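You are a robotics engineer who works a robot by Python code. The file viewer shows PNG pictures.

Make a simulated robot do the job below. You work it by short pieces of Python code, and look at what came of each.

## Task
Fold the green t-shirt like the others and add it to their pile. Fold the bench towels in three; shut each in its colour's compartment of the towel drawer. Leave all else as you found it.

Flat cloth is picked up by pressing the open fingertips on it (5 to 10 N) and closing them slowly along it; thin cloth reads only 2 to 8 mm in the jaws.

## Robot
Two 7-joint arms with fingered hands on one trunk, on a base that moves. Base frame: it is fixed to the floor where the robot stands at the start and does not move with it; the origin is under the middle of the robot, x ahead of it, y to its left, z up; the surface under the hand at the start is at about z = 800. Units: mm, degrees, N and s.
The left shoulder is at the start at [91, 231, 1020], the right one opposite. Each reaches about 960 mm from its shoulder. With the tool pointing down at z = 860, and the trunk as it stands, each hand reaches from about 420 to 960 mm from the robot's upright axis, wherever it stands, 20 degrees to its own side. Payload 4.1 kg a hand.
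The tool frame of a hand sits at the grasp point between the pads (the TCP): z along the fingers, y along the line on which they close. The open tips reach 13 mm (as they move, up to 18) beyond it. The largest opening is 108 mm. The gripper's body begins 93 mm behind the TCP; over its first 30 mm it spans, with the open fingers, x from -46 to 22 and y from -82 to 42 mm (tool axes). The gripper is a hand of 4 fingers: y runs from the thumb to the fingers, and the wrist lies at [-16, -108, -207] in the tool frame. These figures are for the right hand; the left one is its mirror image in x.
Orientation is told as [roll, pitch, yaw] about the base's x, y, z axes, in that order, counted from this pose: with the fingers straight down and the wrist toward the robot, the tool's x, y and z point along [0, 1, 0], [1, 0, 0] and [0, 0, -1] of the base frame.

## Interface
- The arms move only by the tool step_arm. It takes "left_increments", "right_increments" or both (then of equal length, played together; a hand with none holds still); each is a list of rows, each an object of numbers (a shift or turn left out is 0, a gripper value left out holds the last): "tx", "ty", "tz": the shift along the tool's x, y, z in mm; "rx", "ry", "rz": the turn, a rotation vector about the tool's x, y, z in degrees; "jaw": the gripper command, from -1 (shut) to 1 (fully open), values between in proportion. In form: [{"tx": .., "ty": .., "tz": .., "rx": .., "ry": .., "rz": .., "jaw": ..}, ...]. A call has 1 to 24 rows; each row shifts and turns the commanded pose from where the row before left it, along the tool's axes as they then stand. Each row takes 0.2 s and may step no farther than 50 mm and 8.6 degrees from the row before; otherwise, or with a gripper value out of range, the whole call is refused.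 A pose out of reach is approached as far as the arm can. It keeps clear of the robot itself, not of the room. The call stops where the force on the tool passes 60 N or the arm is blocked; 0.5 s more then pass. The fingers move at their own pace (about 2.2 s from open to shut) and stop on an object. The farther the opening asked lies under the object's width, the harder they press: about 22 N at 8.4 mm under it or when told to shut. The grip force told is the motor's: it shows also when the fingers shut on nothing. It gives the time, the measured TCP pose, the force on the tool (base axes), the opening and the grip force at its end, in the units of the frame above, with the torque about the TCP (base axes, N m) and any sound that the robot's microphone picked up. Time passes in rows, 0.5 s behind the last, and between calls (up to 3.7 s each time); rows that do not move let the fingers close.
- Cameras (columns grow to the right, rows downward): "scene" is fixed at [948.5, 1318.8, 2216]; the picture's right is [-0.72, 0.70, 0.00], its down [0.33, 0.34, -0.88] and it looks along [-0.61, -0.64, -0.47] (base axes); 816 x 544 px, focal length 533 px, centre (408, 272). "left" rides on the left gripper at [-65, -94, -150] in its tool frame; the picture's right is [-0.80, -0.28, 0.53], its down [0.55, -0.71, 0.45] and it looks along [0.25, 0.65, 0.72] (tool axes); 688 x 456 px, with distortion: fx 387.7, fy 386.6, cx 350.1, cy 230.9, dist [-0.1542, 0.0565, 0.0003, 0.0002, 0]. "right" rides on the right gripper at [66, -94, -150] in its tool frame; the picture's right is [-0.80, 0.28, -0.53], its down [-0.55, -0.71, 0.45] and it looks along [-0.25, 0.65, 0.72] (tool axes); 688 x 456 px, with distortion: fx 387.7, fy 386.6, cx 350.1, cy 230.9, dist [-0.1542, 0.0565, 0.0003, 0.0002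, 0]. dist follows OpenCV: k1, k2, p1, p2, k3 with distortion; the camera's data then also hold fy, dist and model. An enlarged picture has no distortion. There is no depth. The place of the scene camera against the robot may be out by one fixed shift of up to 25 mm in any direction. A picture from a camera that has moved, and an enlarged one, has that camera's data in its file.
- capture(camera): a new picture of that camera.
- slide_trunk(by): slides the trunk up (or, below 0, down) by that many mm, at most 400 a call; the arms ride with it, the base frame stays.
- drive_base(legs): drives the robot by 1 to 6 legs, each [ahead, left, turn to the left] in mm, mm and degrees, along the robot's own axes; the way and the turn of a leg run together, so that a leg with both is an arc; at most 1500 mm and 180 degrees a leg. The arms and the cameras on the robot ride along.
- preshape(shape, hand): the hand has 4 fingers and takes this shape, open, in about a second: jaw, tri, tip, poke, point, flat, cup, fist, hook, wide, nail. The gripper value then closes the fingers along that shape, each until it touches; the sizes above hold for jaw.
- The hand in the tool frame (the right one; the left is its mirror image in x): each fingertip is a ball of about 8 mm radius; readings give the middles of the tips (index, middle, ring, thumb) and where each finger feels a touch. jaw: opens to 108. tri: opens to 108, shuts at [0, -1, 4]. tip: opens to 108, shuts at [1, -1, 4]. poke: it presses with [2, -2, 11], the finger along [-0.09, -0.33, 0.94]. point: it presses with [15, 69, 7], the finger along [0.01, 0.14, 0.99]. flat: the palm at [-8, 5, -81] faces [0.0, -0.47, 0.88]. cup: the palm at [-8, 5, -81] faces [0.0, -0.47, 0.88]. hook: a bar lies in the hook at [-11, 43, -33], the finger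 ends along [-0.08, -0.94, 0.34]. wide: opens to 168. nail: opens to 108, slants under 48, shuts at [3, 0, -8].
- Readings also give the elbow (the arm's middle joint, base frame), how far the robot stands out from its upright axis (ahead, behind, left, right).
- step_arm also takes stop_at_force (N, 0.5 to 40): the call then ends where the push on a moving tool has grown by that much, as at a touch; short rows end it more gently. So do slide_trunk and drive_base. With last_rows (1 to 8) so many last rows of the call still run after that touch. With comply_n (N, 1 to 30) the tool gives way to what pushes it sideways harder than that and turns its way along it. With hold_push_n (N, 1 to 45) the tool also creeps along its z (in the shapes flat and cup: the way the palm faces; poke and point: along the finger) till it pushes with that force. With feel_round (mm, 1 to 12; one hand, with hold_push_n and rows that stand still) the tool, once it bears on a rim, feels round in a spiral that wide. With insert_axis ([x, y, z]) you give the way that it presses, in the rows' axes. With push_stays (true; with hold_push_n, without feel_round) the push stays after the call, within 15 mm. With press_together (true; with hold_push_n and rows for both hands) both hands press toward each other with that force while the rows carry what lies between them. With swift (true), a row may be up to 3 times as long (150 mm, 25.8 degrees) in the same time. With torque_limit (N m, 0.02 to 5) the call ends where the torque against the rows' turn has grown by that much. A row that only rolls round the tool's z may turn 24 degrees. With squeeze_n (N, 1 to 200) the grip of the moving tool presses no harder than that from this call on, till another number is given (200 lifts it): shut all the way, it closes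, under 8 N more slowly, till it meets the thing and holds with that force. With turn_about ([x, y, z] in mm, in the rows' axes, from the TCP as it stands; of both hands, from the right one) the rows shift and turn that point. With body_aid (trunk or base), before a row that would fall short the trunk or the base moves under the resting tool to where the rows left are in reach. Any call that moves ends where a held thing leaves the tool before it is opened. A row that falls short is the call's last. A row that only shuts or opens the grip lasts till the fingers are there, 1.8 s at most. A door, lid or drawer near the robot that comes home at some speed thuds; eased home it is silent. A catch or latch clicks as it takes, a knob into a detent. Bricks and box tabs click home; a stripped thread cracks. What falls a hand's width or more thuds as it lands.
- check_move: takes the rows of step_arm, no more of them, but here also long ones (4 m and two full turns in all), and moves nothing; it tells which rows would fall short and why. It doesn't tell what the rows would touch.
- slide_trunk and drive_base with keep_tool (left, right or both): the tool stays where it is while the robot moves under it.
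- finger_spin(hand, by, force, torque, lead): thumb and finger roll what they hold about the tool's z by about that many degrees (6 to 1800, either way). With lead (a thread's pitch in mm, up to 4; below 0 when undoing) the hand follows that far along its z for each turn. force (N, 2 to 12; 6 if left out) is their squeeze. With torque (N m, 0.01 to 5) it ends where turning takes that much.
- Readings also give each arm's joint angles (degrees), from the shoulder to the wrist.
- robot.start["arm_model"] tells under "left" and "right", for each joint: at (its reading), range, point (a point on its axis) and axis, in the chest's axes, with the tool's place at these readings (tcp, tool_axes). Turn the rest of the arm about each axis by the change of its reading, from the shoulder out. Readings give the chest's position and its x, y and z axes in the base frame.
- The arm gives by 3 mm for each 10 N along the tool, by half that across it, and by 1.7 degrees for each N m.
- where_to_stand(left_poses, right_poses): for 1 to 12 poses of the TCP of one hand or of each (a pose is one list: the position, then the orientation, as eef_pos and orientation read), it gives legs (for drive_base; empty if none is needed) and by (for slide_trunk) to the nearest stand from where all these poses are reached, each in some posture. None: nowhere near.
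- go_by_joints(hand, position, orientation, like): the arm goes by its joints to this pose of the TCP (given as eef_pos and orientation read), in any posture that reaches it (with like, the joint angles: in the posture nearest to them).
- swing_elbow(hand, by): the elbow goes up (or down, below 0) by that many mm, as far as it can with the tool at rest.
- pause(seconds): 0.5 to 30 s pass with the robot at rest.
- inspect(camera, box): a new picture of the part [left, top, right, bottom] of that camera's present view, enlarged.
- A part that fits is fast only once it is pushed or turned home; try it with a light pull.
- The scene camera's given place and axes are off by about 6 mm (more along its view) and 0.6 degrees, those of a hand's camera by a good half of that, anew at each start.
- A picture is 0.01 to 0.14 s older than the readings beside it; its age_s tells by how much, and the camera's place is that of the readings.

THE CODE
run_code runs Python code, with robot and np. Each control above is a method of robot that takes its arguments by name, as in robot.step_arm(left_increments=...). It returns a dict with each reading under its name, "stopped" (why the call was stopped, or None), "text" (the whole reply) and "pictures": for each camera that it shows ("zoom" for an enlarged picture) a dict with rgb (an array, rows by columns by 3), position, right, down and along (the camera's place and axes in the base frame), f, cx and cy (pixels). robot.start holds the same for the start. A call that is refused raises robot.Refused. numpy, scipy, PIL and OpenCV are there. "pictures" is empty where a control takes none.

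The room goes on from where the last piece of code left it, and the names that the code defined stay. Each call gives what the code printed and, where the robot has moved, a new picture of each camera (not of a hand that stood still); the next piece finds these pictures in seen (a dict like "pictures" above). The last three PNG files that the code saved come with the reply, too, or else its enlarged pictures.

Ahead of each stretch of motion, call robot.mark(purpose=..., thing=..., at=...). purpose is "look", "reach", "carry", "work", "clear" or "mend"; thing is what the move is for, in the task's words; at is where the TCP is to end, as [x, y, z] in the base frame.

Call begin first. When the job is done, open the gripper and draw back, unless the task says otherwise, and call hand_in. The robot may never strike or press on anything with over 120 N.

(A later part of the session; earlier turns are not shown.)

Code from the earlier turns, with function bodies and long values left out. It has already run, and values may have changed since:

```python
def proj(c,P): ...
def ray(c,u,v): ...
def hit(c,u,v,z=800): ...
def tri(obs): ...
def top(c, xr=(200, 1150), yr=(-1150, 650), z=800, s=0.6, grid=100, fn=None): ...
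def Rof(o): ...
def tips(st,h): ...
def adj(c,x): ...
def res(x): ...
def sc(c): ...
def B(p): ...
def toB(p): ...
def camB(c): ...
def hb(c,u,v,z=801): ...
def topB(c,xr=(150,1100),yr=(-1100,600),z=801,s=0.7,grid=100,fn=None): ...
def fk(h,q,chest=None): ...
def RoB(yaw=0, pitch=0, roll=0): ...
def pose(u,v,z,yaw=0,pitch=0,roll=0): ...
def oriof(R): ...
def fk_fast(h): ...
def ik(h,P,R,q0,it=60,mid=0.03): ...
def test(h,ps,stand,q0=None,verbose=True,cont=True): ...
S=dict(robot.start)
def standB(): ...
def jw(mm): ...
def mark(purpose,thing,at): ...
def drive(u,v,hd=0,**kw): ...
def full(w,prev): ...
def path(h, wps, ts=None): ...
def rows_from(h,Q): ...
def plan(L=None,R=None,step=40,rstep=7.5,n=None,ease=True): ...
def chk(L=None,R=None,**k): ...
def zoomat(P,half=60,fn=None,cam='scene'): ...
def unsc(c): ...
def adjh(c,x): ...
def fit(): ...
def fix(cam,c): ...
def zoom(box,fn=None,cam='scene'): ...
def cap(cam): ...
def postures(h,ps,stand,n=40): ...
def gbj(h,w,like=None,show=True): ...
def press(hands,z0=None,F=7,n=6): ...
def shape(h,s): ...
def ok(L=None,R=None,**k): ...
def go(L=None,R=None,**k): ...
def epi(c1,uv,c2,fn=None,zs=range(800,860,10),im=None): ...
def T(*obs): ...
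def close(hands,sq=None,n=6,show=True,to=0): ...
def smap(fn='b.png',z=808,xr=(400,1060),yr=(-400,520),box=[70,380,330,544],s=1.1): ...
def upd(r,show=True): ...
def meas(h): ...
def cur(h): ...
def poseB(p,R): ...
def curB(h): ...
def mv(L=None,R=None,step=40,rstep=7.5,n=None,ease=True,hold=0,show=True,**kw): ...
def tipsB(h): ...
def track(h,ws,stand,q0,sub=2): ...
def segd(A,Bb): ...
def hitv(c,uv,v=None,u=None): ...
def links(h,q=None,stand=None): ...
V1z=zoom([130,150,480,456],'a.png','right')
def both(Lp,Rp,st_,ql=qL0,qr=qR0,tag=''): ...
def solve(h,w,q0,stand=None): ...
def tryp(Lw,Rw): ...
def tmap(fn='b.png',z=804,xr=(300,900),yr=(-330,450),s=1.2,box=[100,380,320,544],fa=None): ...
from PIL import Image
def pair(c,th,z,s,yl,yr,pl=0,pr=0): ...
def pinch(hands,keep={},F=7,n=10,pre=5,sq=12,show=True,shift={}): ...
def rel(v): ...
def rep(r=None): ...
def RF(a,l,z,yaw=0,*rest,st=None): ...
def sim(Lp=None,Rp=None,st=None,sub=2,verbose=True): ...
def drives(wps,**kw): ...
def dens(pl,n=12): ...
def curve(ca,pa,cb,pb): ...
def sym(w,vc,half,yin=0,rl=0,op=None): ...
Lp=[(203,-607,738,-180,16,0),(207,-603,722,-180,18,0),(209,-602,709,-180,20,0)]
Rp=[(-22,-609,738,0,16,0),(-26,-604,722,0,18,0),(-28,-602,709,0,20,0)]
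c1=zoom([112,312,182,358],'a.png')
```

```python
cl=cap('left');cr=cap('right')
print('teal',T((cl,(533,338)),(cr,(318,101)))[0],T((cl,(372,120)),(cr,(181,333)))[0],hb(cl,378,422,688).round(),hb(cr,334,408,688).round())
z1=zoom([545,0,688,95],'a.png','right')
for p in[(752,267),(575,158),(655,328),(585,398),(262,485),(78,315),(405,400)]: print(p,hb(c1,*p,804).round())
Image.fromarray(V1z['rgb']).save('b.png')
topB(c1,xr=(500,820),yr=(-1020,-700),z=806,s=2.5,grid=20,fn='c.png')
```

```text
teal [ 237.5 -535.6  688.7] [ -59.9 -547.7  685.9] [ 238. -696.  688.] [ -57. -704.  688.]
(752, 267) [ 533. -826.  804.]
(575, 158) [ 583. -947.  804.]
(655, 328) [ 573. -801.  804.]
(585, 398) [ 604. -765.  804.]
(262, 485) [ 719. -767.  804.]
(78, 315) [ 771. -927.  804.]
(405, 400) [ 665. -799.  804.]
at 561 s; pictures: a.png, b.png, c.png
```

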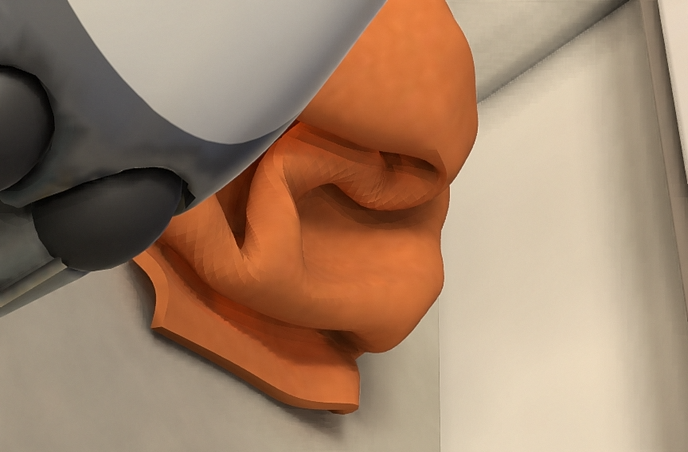

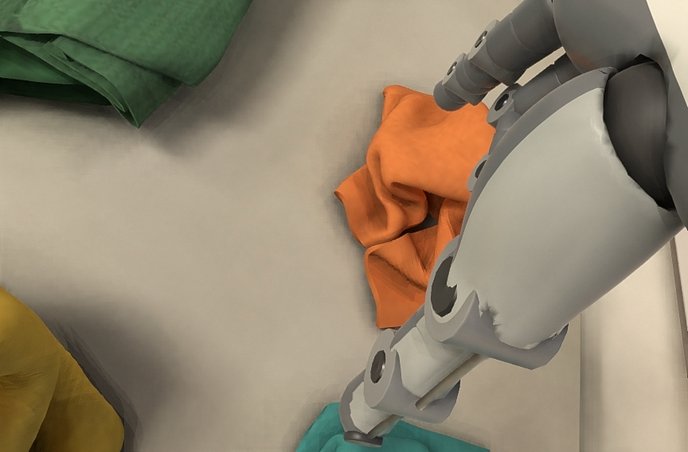

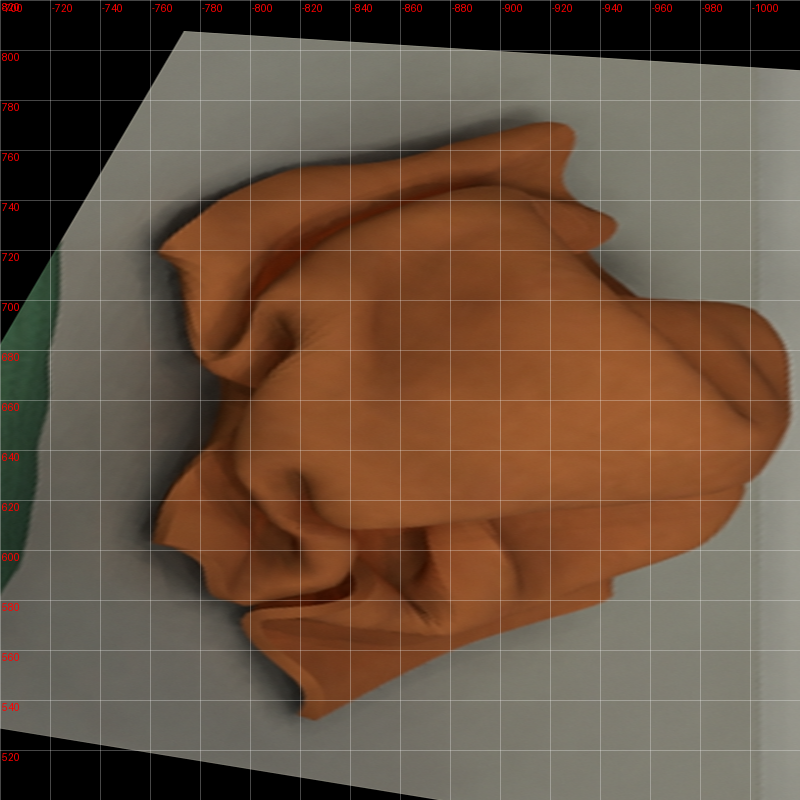

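```python
print(T((c1,(752,267)),(z1,(153,329))),T((c1,(752,267)),(V1z,(378,327))),T((c1,(578,158)),(z1,(357,407))))
curve(c1,[(725,270),(700,288),(680,312),(655,324)],z1,[(153,329),(158,300),(148,272),(133,260)])
curve(c1,[(725,270),(700,288),(680,312),(655,324)],V1z,[(378,327),(375,295),(366,272),(366,255),(385,243)])
curve(c1,[(720,247),(680,226),(640,203),(605,175)],z1,[(153,329),(220,362),(280,396),(310,405),(357,407)])
print(T((c1,(585,398)),(V1z,(335,193))),T((c1,(262,485)),(V1z,(386,88))))
```

```text
(array([ 532.6, -833.1,  798.1]), array([1.5, 1.5])) (array([ 532.1, -827.2,  802.6]), array([1.1, 1.1])) (array([ 582.4, -936.8,  808.5]), array([0.9, 0.9]))
(725, 270) [158. 300.] (array([ 542.5, -829.1,  802.1]), array([1.8, 1.8]))
(700, 288) [158. 300.] (array([ 553.1, -833.2,  796.5]), array([0.1, 0.1]))
(680, 312) [138. 264.] (array([ 562.6, -820.2,  796.3]), array([0., 0.]))
(655, 324) [136. 262.] (array([ 572.4, -823.1,  792.3]), array([0.1, 0.1]))
(725, 270) [375. 295.] (array([ 543.3, -812.7,  814.3]), array([0.1, 0.1]))
(700, 288) [366. 271.] (array([ 554. , -800.4,  816.7]), array([0.1, 0.1]))
(680, 312) [366. 265.] (array([ 563.1, -802.9,  806.9]), array([0.1, 0.1]))
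(655, 324) [368. 254.] (array([ 572.6, -802.5,  804.6]), array([0.2, 0.2]))
(720, 247) [203. 354.] (array([ 541.6, -857.2,  798.8]), array([0.4, 0.4]))
(680, 226) [245. 376.] (array([ 553.3, -881.4,  798.8]), array([0.3, 0.3]))
(640, 203) [285. 398.] (array([ 564.9, -905.6,  799.3]), array([0.2, 0.2]))
(605, 175) [334. 406.] (array([ 574.5, -925.7,  805.1]), array([0.1, 0.1]))
(array([ 603.4, -764.3,  803.5]), array([0.7, 0.7])) (array([ 719.7, -766.8,  805.9]), array([1.9, 1.9]))
at 561 s; pictures: none, as the robot has not moved
```

```python
mark('reach','orange towel: its corner',(548,-848,818))
Lp=[RF(650,70,950,-60,5,0,40),RF(730,-10,965,-5,0,0,46)];Rp=[RF(570,-170,970,45,5,12,40),RF(560,-235,1070,10,0,35,40)]
o=sim(Lp,Rp,verbose=False)
r=go(L=Lp,R=Rp,step=40,show=False)
r=drives([(40,-230,-48)])
print([l for l in r['text'].split('\n') if 'cut' in l or 'bump' in l])
cl=cap('left');z1=zoomat((600,-850,820),half=150,fn='a.png',cam='left')
```

```text
dist [225, 239, 254, 270, 264]
  L [517.8, -780.1, 963.9, -53.3, -0.1, -0.1] F [0.1, 0.2, 0.0] w 42.5 g 0.1 q [108, 38, -103, 98, 70, -57, 88]
  R [239.5, -808.0, 1070.0, -38.0, 0.0, 35.2] F [0.5, 0.1, 0.5] w 40.1 g 0.1 q [72, 95, -56, 130, 102, -43, 58]
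  t 567.1 stand [43.3, -233.7, 1097.5, -48.2]
  elbows [ 564. -365. 1261.] [-266. -777. 1204.]
[]
at 567 s; pictures: scene, right, left, a.png
```

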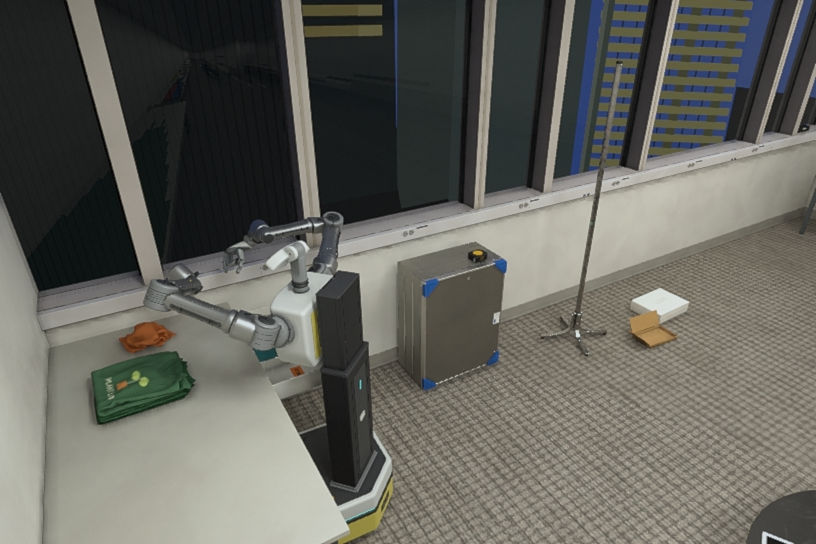

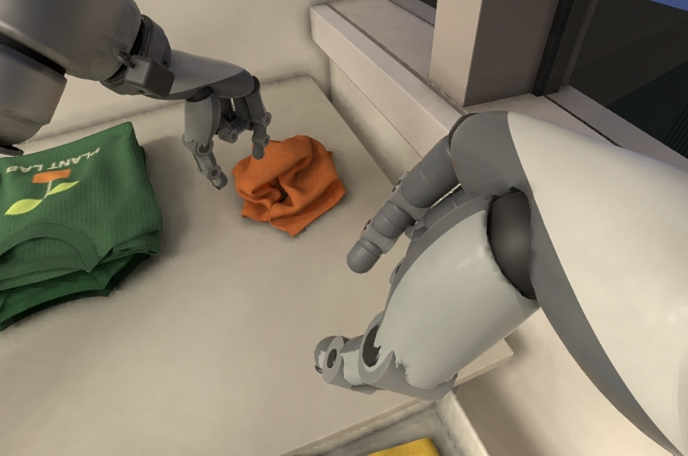

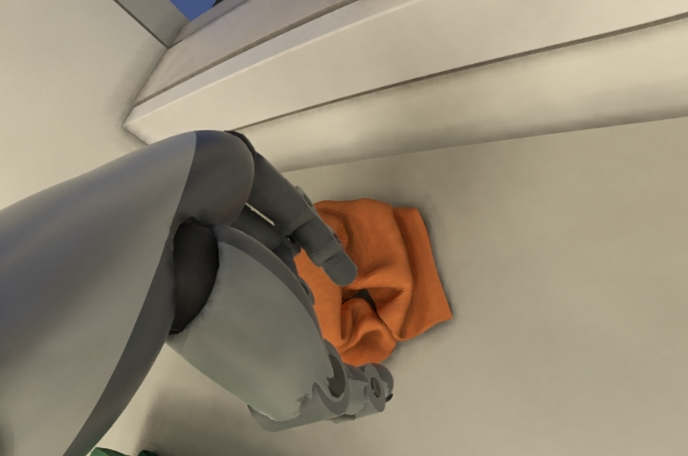

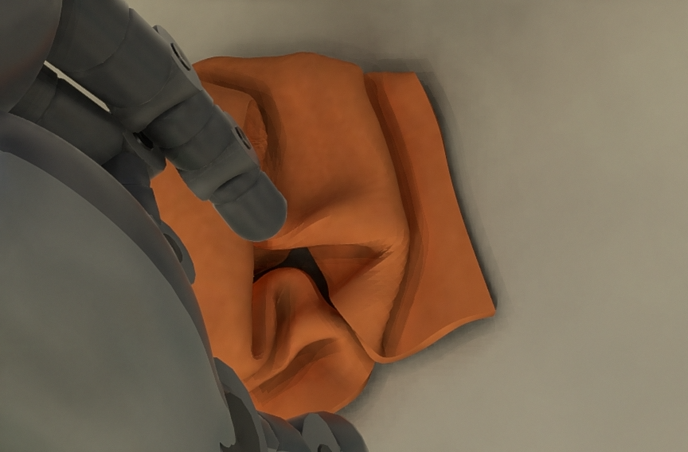

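```python
z2=zoom([230,150,380,250],'b.png','right')
print(T((z1,(495,314)),(c1,(752,267))),hb(z1,495,314,804))
topB(z1,xr=(500,660),yr=(-960,-760),z=805,s=4,grid=10,fn='a.png')
```

```text
(array([ 532.7, -824.3,  804.9]), array([0.3, 0.3])) [ 532.71907839 -824.43974327  804.        ]
at 567 s; pictures: b.png, a.png
```

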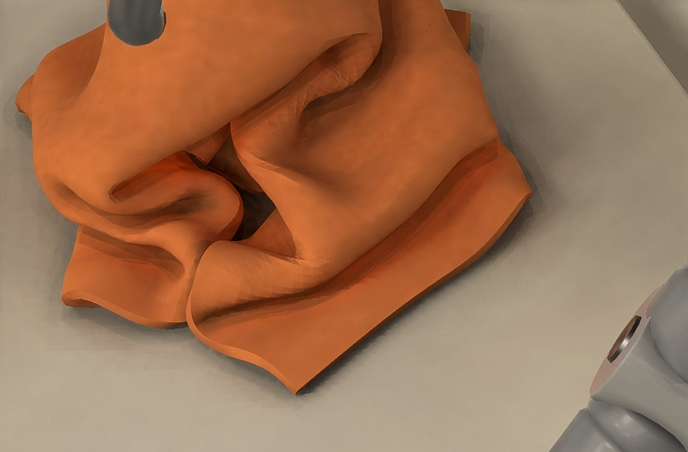

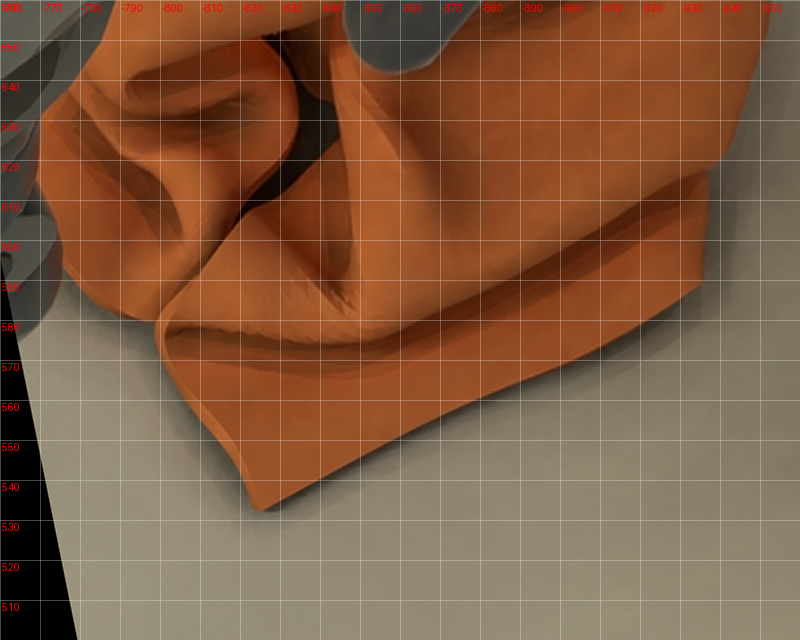

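```python
r=go(L=[(540,-822,870,-61,0,0,45),(549,-834,817,-62,0,0,45)],step=30,show=False)
print(tipsB('left')[[0,3]])
z1=zoom([270,220,510,380],'a.png','left')
```

```text
[[ 562.5 -862.3  813.1]
 [ 535.8 -806.6  815.5]]
at 569 s; pictures: scene, left, a.png
```

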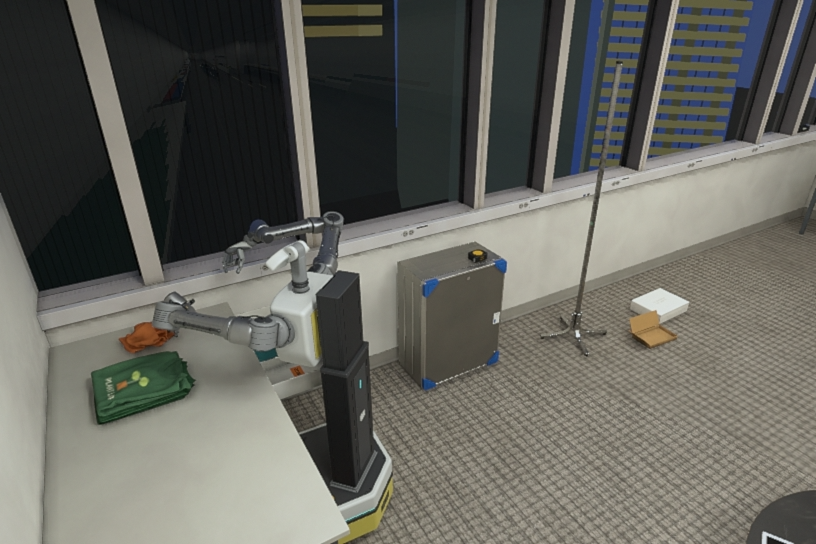

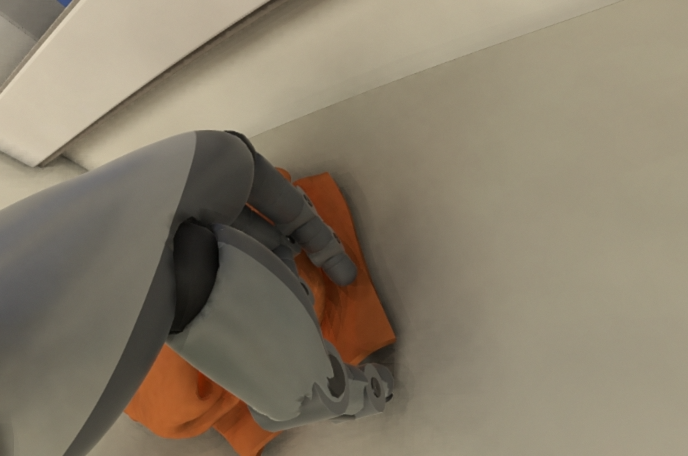

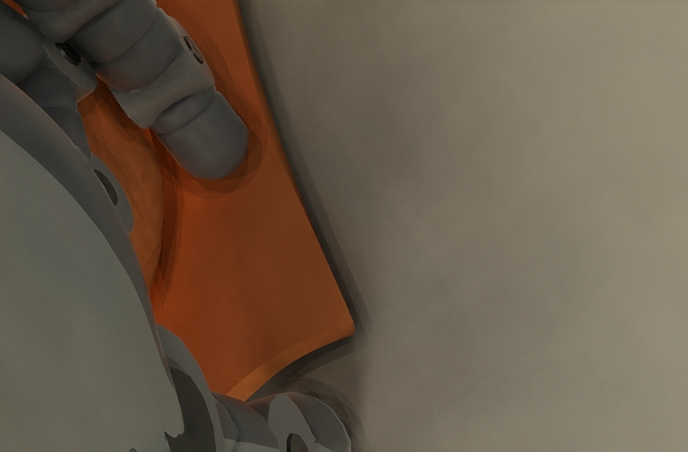

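```python
r=go(L=[(553.5,-831.5,815,-62,-6,0,45)],n=2,ease=False,show=False)
print(tipsB('left')[[0,3]])
r=pinch(['left'],keep={'left':0.8},F=5,sq=18,pre=2,n=9)
z1=zoom([270,220,510,380],'a.png','left')
if S['left_width']>1:
    mark('carry','orange towel: lift it by the corner',(540,-800,1385))
    r=go(L=[(562,-845,860,-62,-8,0),(570,-840,950,-62,-12,0)],step=25)
    z2=zoom([270,220,510,380],'b.png','left')
```

```text
[[ 569.3 -859.6  815.8]
 [ 542.3 -803.8  810.9]]
  L [560.8, -846.4, 812.0, -61.8, -6.0, 0.0] F [-0.8, -0.5, 3.7] w 7.9 g 18.3 q [92, 28, -107, 78, 50, -41, 86]
  R [239.4, -807.9, 1070.0, -38.0, 0.0, 35.2] F [-1.0, -0.0, -0.6] w 40.1 g 0.0 q [72, 95, -55, 129, 103, -43, 58]
  t 572.8 stand [43.2, -233.7, 1093.3, -48.2]
  elbows [ 562. -406. 1129.] [-266. -774. 1204.]
STOPPED: stopped in row 4 (left hand): the held thing left the tool; the commanded pose is now the measured one
  L [562.5, -846.6, 852.9, -62.2, -7.8, 0.3] F [-0.0, 0.2, -0.2] w 0.0 g 9.5 q [94, 31, -105, 82, 50, -43, 86]
  R [240.5, -809.3, 1069.9, -38.0, 0.1, 35.2] F [1.0, 1.5, 0.8] w 40.1 g 0.1 q [72, 95, -55, 129, 103, -43, 58]
  t 574.1 stand [43.3, -233.6, 1093.2, -48.2]
  elbows [ 570. -394. 1156.] [-266. -774. 1204.]
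at 574 s; pictures: scene, left, a.png, b.png
```

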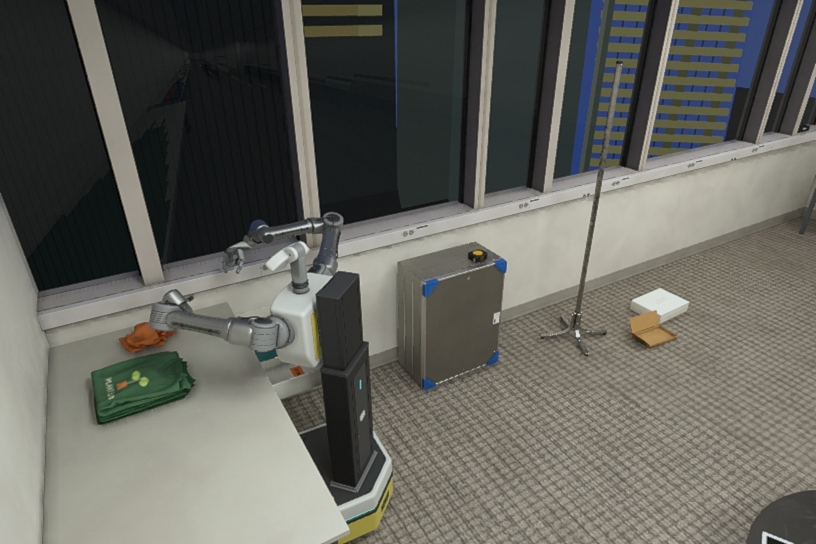

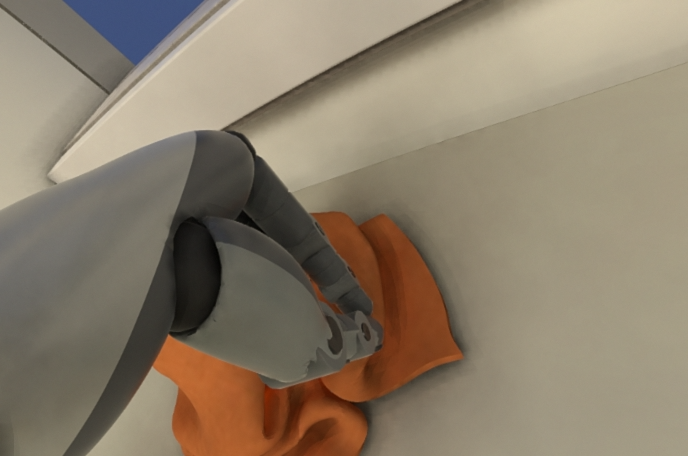

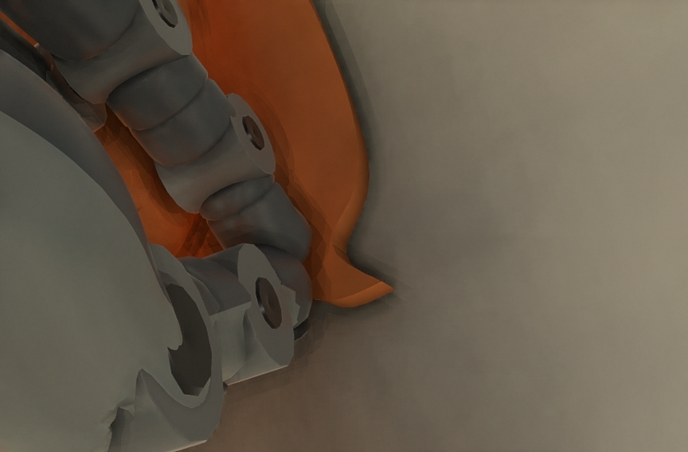

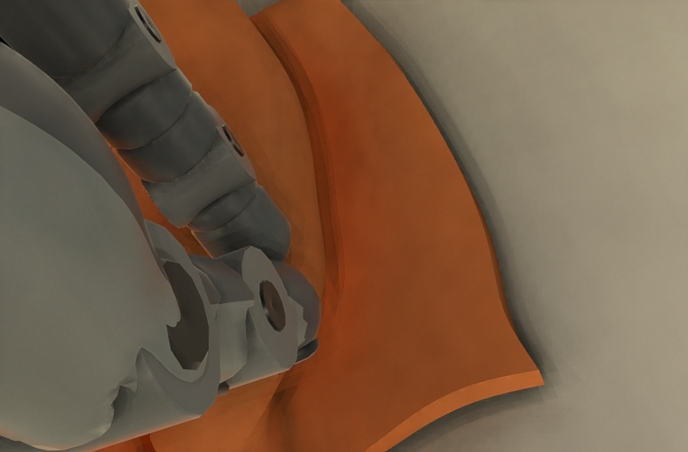

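```python
cl=cap('left');z2=zoom([230,150,380,250],'b.png','right')
print(hb(cl,463,357,804))
topB(cl,xr=(500,660),yr=(-960,-760),z=805,s=4,grid=10,fn='a.png')
```

```text
[ 528.02072538 -840.13528188  804.        ]
at 574 s; pictures: b.png, a.png
```

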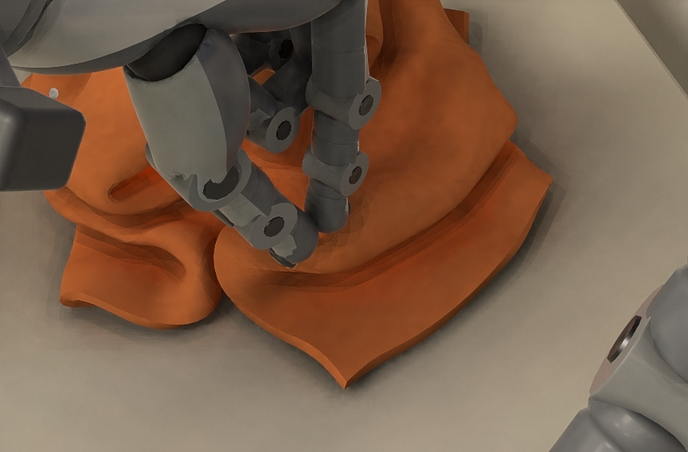

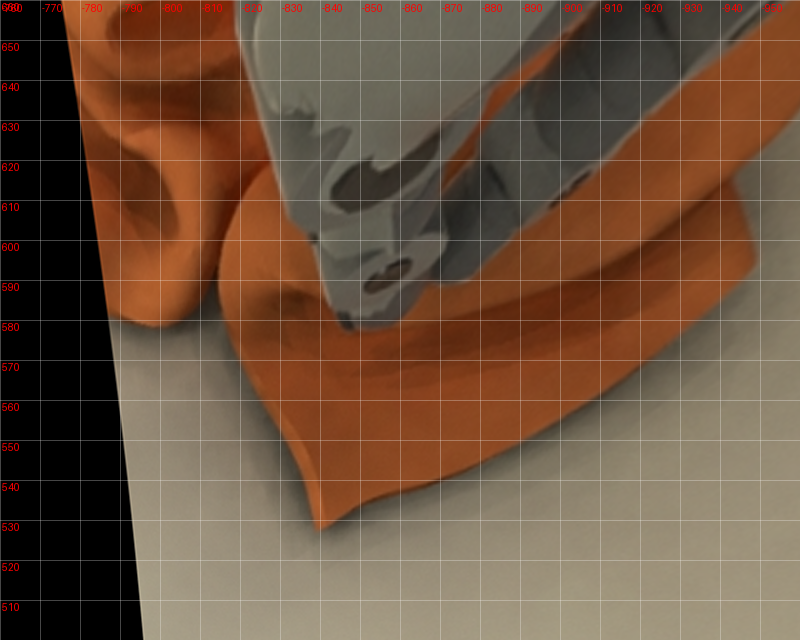

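```python
mark('mend','orange towel: pinch its corner again',(551,-868,815))
r=go(L=[(552,-862,848,-55,-4,0,36),(550,-868,832,-52,-2,0,43),(550,-868,819,-52,-2,0,43)],step=14,show=False)
print(tipsB('left')[[0,3]])
z0=zoom([270,220,510,380],'c.png','left')
r=pinch(['left'],keep={'left':-0.3},F=7,sq=16,pre=3,n=10)
z1=zoom([270,220,510,380],'a.png','left')
if S['left_width']>1:
    mark('carry','orange towel: lift it by the corner',(540,-800,1385))
    r=go(L=[(550,-862,860,-52,-4,0),(565,-855,950,-52,-10,0)],step=22)
    z2=zoom([270,220,510,380],'b.png','left')
```

```text
[[ 568.2 -890.   814.9]
 [ 533.7 -842.3  813. ]]
  L [547.3, -864.4, 812.6, -52.0, -2.2, -0.1] F [-0.3, -1.8, 6.6] w 13.3 g 16.3 q [92, 22, -104, 71, 59, -50, 86]
  R [238.0, -808.6, 1070.5, -38.0, 0.0, 35.2] F [-0.6, 0.1, 0.4] w 40.1 g 0.0 q [72, 95, -55, 129, 103, -43, 58]
  t 581.9 stand [43.2, -233.7, 1094.3, -48.2]
  elbows [ 533. -433. 1125.] [-265. -772. 1202.]
  L [565.1, -852.9, 947.2, -51.9, -9.4, 0.0] F [0.6, -0.1, -0.1] w 12.9 g 16.0 q [102, 31, -101, 83, 58, -54, 88]
  R [238.3, -808.9, 1070.2, -38.0, 0.1, 35.2] F [-0.1, -0.7, 0.2] w 40.1 g 0.0 q [72, 95, -55, 129, 103, -43, 58]
  t 584.0 stand [43.2, -233.7, 1094.3, -48.2]
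  elbows [ 554. -396. 1203.] [-268. -777. 1204.]
at 584 s; pictures: scene, left, c.png, a.png, b.png
```

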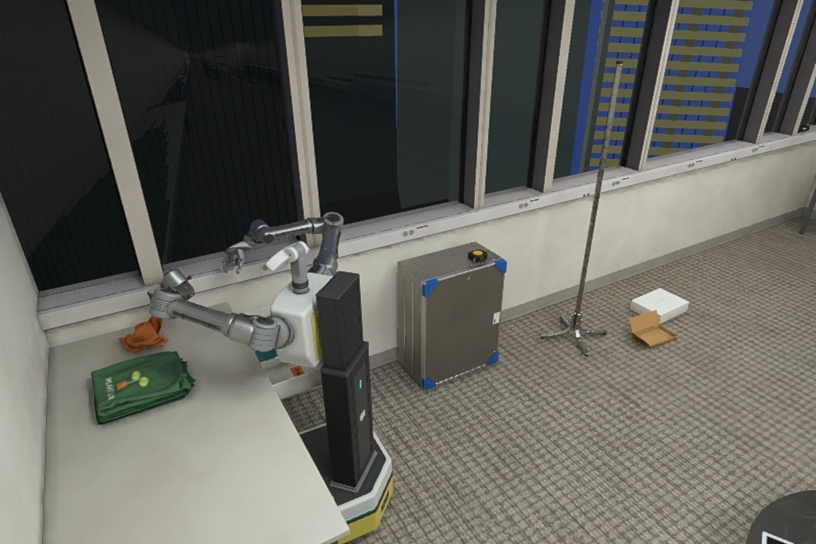

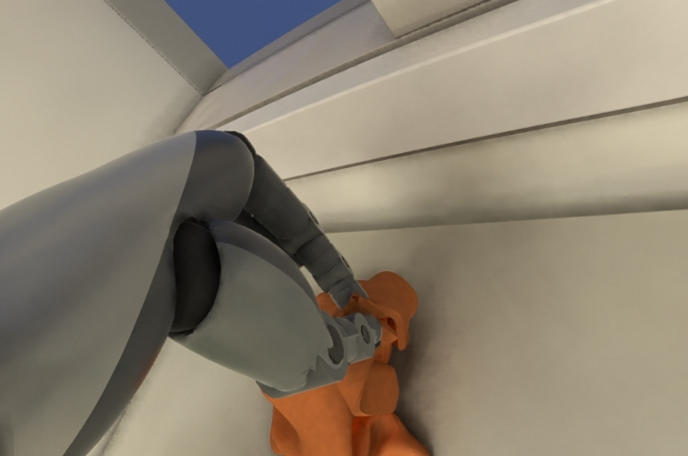

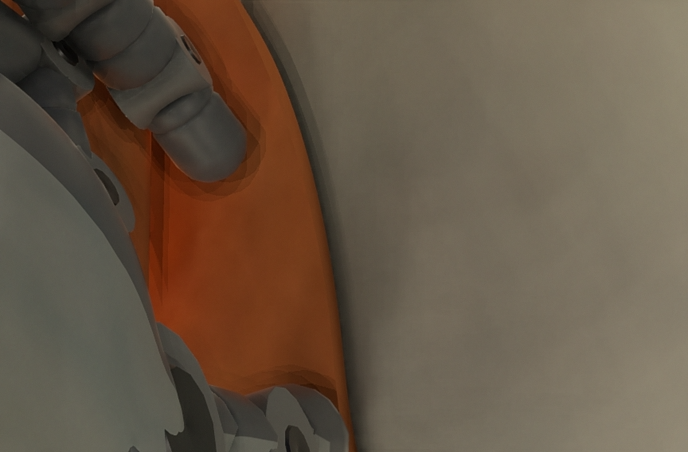

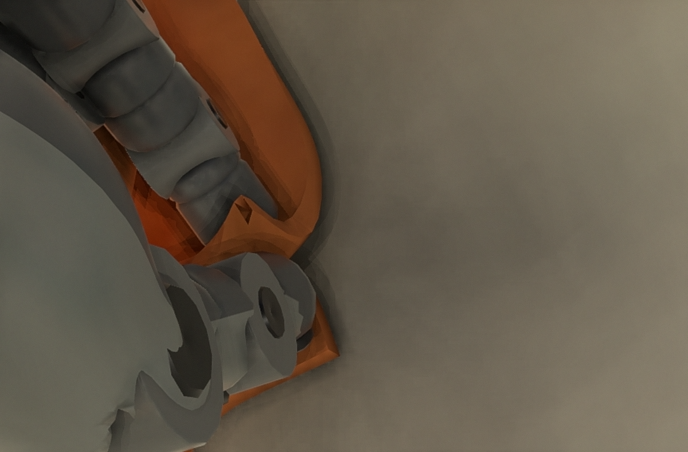

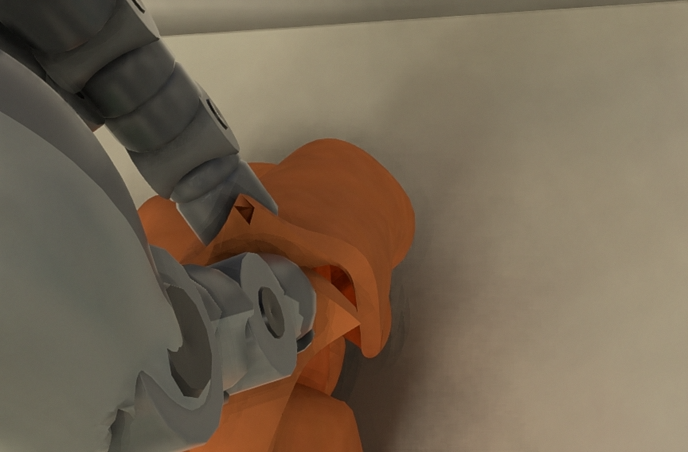

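```python
Lp=[(580,-845,1120,-52,-20,0),(560,-800,1320,-54,-31,0),RF(600,100,1445,-10,-38,0)]
o=sim(Lp,None)
r=go(L=Lp,step=36)
if S['left_width']>1 and not r.get('stopped'):
    mark('carry','orange towel to the free part of the bench',(480,55,1445))
    r=drives([(-120,-130,-22),(-122,-48,0)])
    print([l for l in r['text'].split('\n') if 'cut' in l or 'bump' in l])
```

```text
left err [0.0, 0.0, 0.0, 0.0, 0.0, 0.0, 0.0] elbow z [1201.0, 1244.0, 1281.0, 1325.0, 1362.0, 1388.0, 1399.0] 
 [[ 101.   30. -101.   80.   58.  -54.   87.]
 [ 112.   37.  -97.   84.   59.  -57.   84.]
 [ 124.   45.  -92.   87.   64.  -61.   77.]
 [ 136.   68.  -84.  109.   72.  -67.   72.]]
  L [519.5, -615.5, 1440.4, -58.4, -37.9, 0.1] F [0.0, 0.0, -0.8] w 12.2 g 15.4 q [138, 69, -85, 111, 72, -67, 73]
  R [238.7, -808.8, 1070.1, -38.0, 0.1, 35.2] F [0.2, 0.0, 0.3] w 40.1 g 0.1 q [72, 95, -55, 129, 103, -43, 57]
  t 588.7 stand [43.2, -233.7, 1095.1, -48.2]
  elbows [ 543. -132. 1400.] [-265. -775. 1203.]
  L [477.5, 49.7, 1440.4, -10.4, -37.9, 0.1] F [-0.7, -0.3, -1.1] w 9.2 g 15.4 q [138, 69, -85, 111, 73, -67, 72]
  R [433.7, -287.4, 1069.7, 10.0, 0.0, 35.1] F [0.4, 0.1, -0.6] w 40.1 g 0.0 q [72, 95, -55, 129, 103, -43, 57]
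  t 592.3 stand [-126.5, -46.8, 1094.0, -0.3]
  elbows [ 136.  391. 1398.] [  72. -640. 1202.]
[]
at 592 s; pictures: scene, right, left
```

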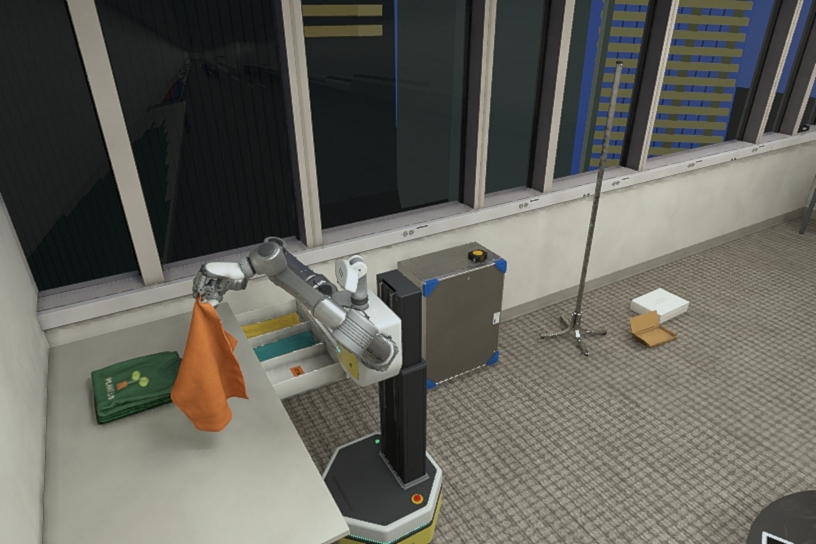

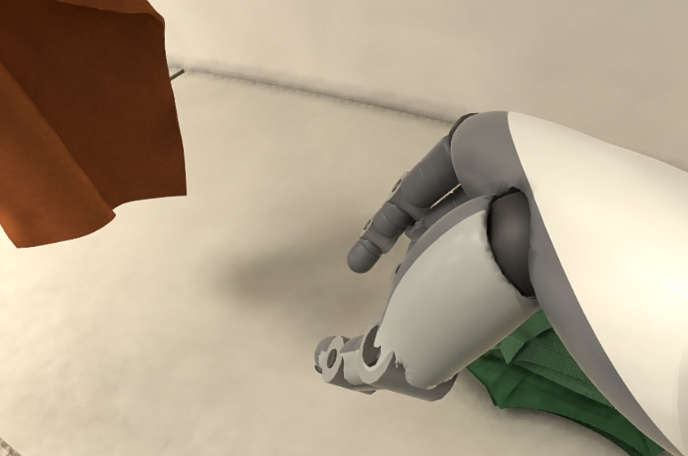

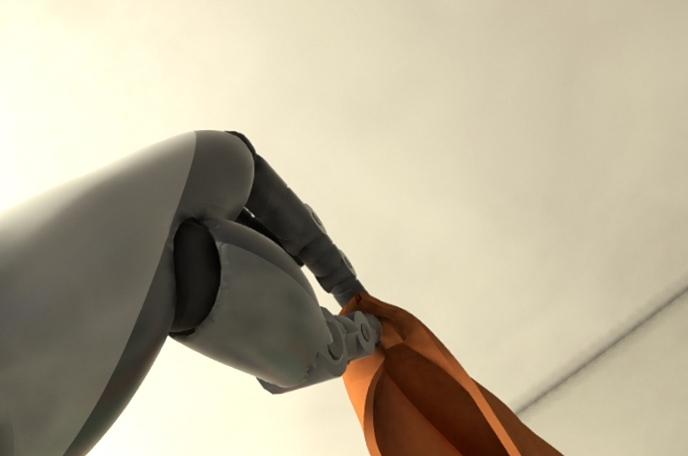

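```python
c1=zoomat((480,55,1170),half=135,fn='a.png');cr=cap('right');Image.fromarray(cr['rgb']).save('b.png');z2=zoom([270,230,570,430],'c.png','left')
```

```text
at 598 s; pictures: a.png, b.png, c.png
```

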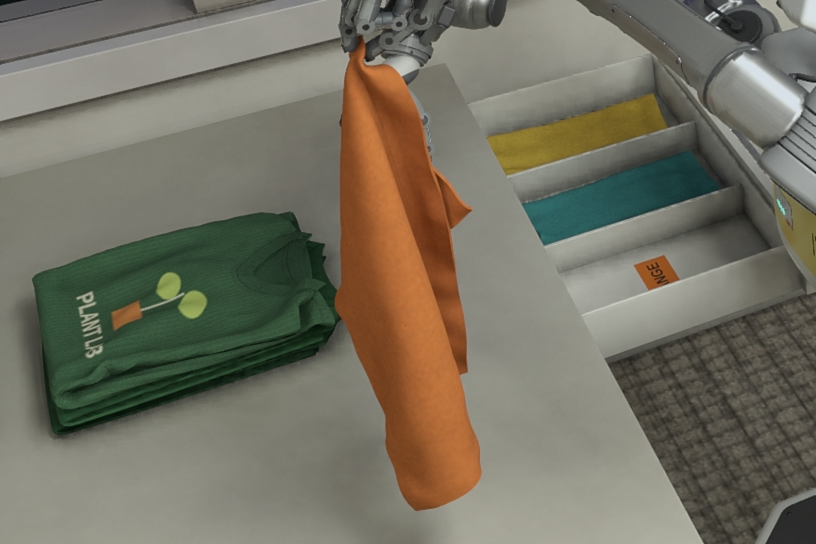

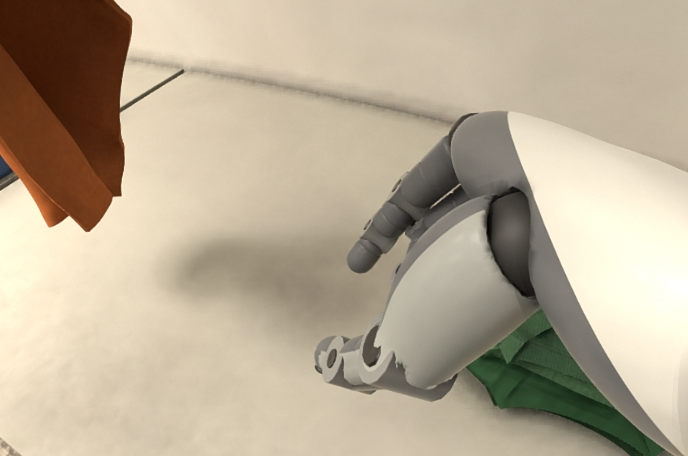

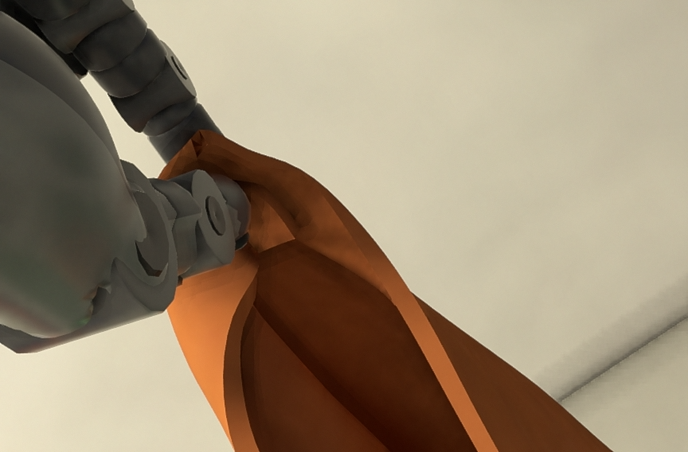

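```python
A0=poseB(*meas('left'))[:3]
for v in (-80,-50,-20,10,40): p=hitv(c1,(472,209),v=v);print(p.round(),np.linalg.norm(p-A0).round())
c2=zoomat((410,-10,1200),half=45,fn='a.png')
```

```text
[ 389.  -80. 1133.] 345.0
[ 393.  -50. 1153.] 315.0
[ 398.  -20. 1174.] 287.0
[ 402.   10. 1194.] 261.0
[ 406.   40. 1215.] 237.0
at 601 s; pictures: a.png
```

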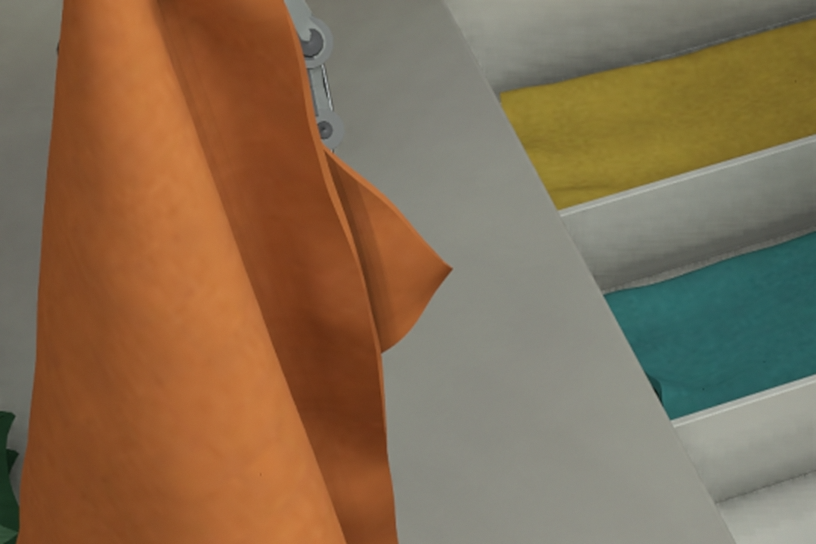

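```python
mark('reach','orange towel: second corner of the short edge',(500,-40,1090))
Lp=[(510,45,1385,18,-35,-10),(525,40,1312,35,-30,-16)];Rp=[(470,-220,1095,0,0,40,40),(480,-150,1110,-15,0,45,40)]
o=sim(Lp,Rp)
r=go(L=Lp,R=Rp,step=24,rstep=4)
```

```text
left err [0.0, 0.0, 0.0, 0.0, 0.0] elbow z [1399.0, 1405.0, 1409.0, 1405.0, 1399.0] 
 [[137.  68. -85. 109.  72. -67.  72.]
 [136.  59. -91. 109.  66. -84.  98.]
 [133.  53. -94. 111.  66. -94. 116.]]
right err [0.0, 0.0, 0.0, 0.0, 0.0] elbow z [1201.0, 1196.0, 1190.0, 1183.0, 1176.0] 
 [[ 72.  94. -56. 127. 103. -43.  56.]
 [ 77.  84. -58. 129.  82. -45.  86.]
 [ 79.  74. -60. 134.  57. -59. 121.]]
dist [463, 449, 395, 338, 281]
  L [524.2, 42.2, 1313.0, 34.8, -30.1, -15.9] F [-0.6, 0.3, -1.6] w 9.1 g 16.1 q [134, 55, -94, 113, 67, -94, 117]
  R [479.5, -151.3, 1109.1, -15.0, 0.1, 45.2] F [0.5, 0.5, 0.7] w 40.1 g 0.0 q [78, 73, -58, 135, 57, -61, 122]
  t 605.4 stand [-126.4, -46.8, 1094.2, -0.3]
  elbows [ 196.  313. 1403.] [ 198. -583. 1172.]
at 606 s; pictures: scene, right, left
```

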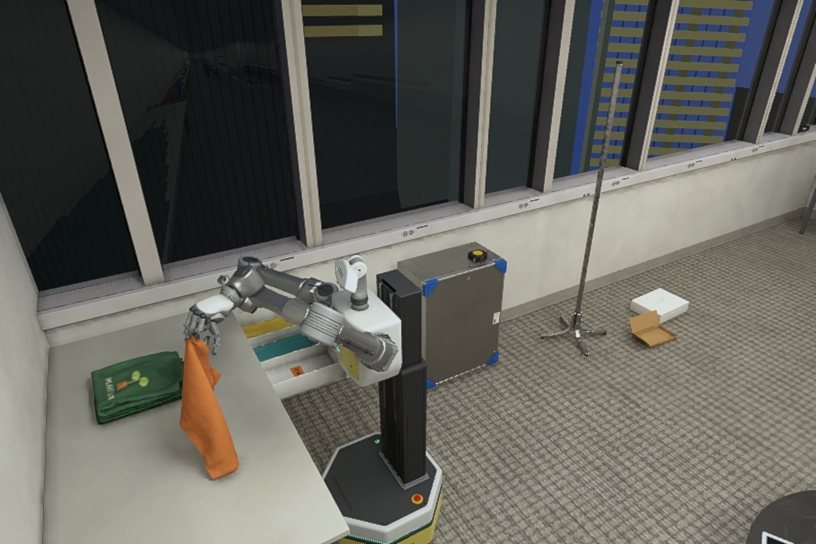

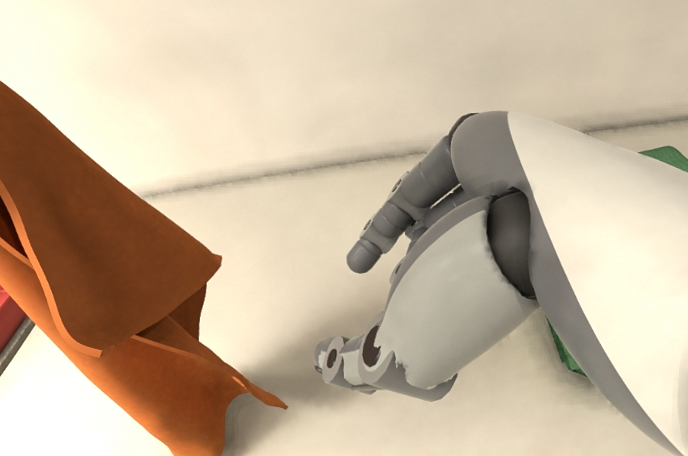

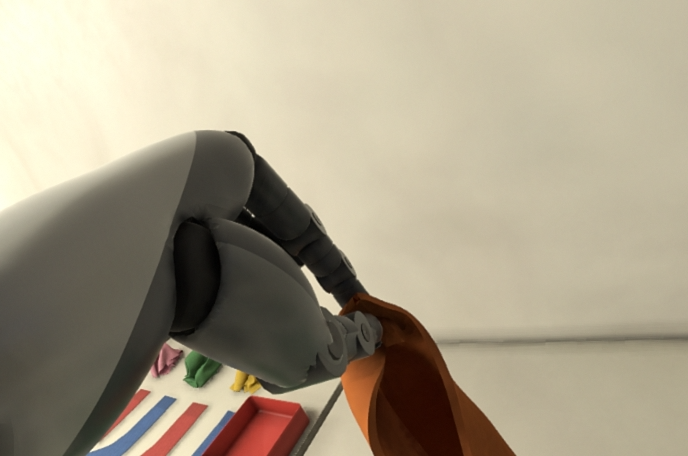

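```python
c1=zoomat((510,0,1080),half=90,fn='a.png');cr=cap('right');Image.fromarray(cr['rgb']).save('b.png');z2=zoom([270,230,570,430],'c.png','left')
```

```text
at 606 s; pictures: a.png, b.png, c.png
```

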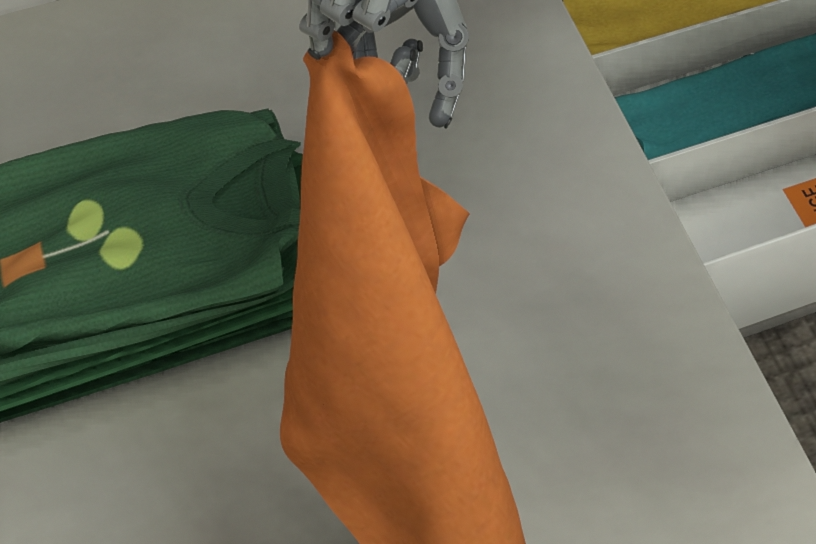

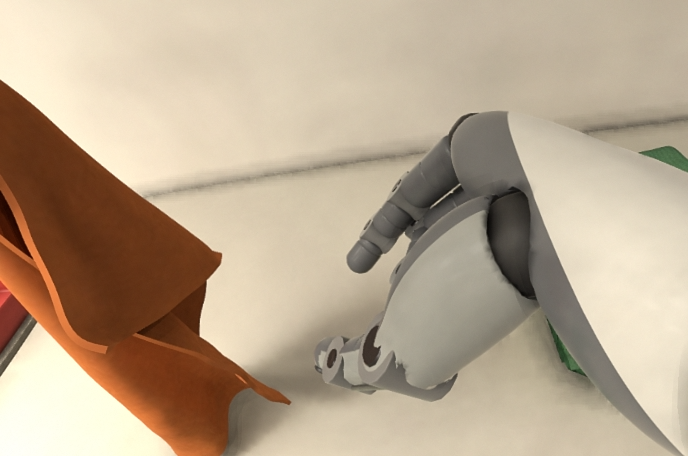

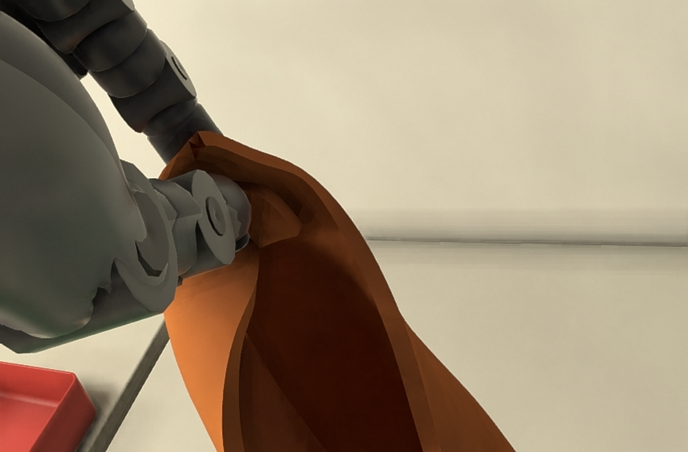

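```python
c2=zoomat((470,-10,1070),half=30,fn='a.png');z1=zoom([0,230,240,390],'b.png','right');cr=cap('right')
print(T((c1,(469,214)),(cr,(107,349))))
curve(c1,[(463,232),(455,253),(440,266)],cr,[(107,349),(135,335),(160,318),(190,295),(215,275)])
curve(c1,[(455,202),(440,189),(424,180)],cr,[(107,349),(80,340),(62,318),(48,285),(33,255),(15,210)])
```

```text
(array([ 462. ,  -12.9, 1104.9]), array([0.4, 0.4]))
(463, 232) [112. 347.] (array([ 469. ,   -5.9, 1096.1]), array([0.1, 0.1]))
(455, 253) [119. 343.] (array([ 477.7,    1.3, 1085.4]), array([0.2, 0.2]))
(440, 266) [137. 334.] (array([ 489.4,   -1.1, 1076.6]), array([0.1, 0.1]))
(455, 202) [ 60. 312.] (array([ 470.7,    3.2, 1130.3]), array([0.1, 0.1]))
(440, 189) [ 48. 285.] (array([ 478.4,    2.9, 1144.8]), array([0.2, 0.2]))
(424, 180) [ 33. 255.] (array([ 487.6,    6.4, 1158.8]), array([0.3, 0.3]))
at 606 s; pictures: a.png, b.png
```

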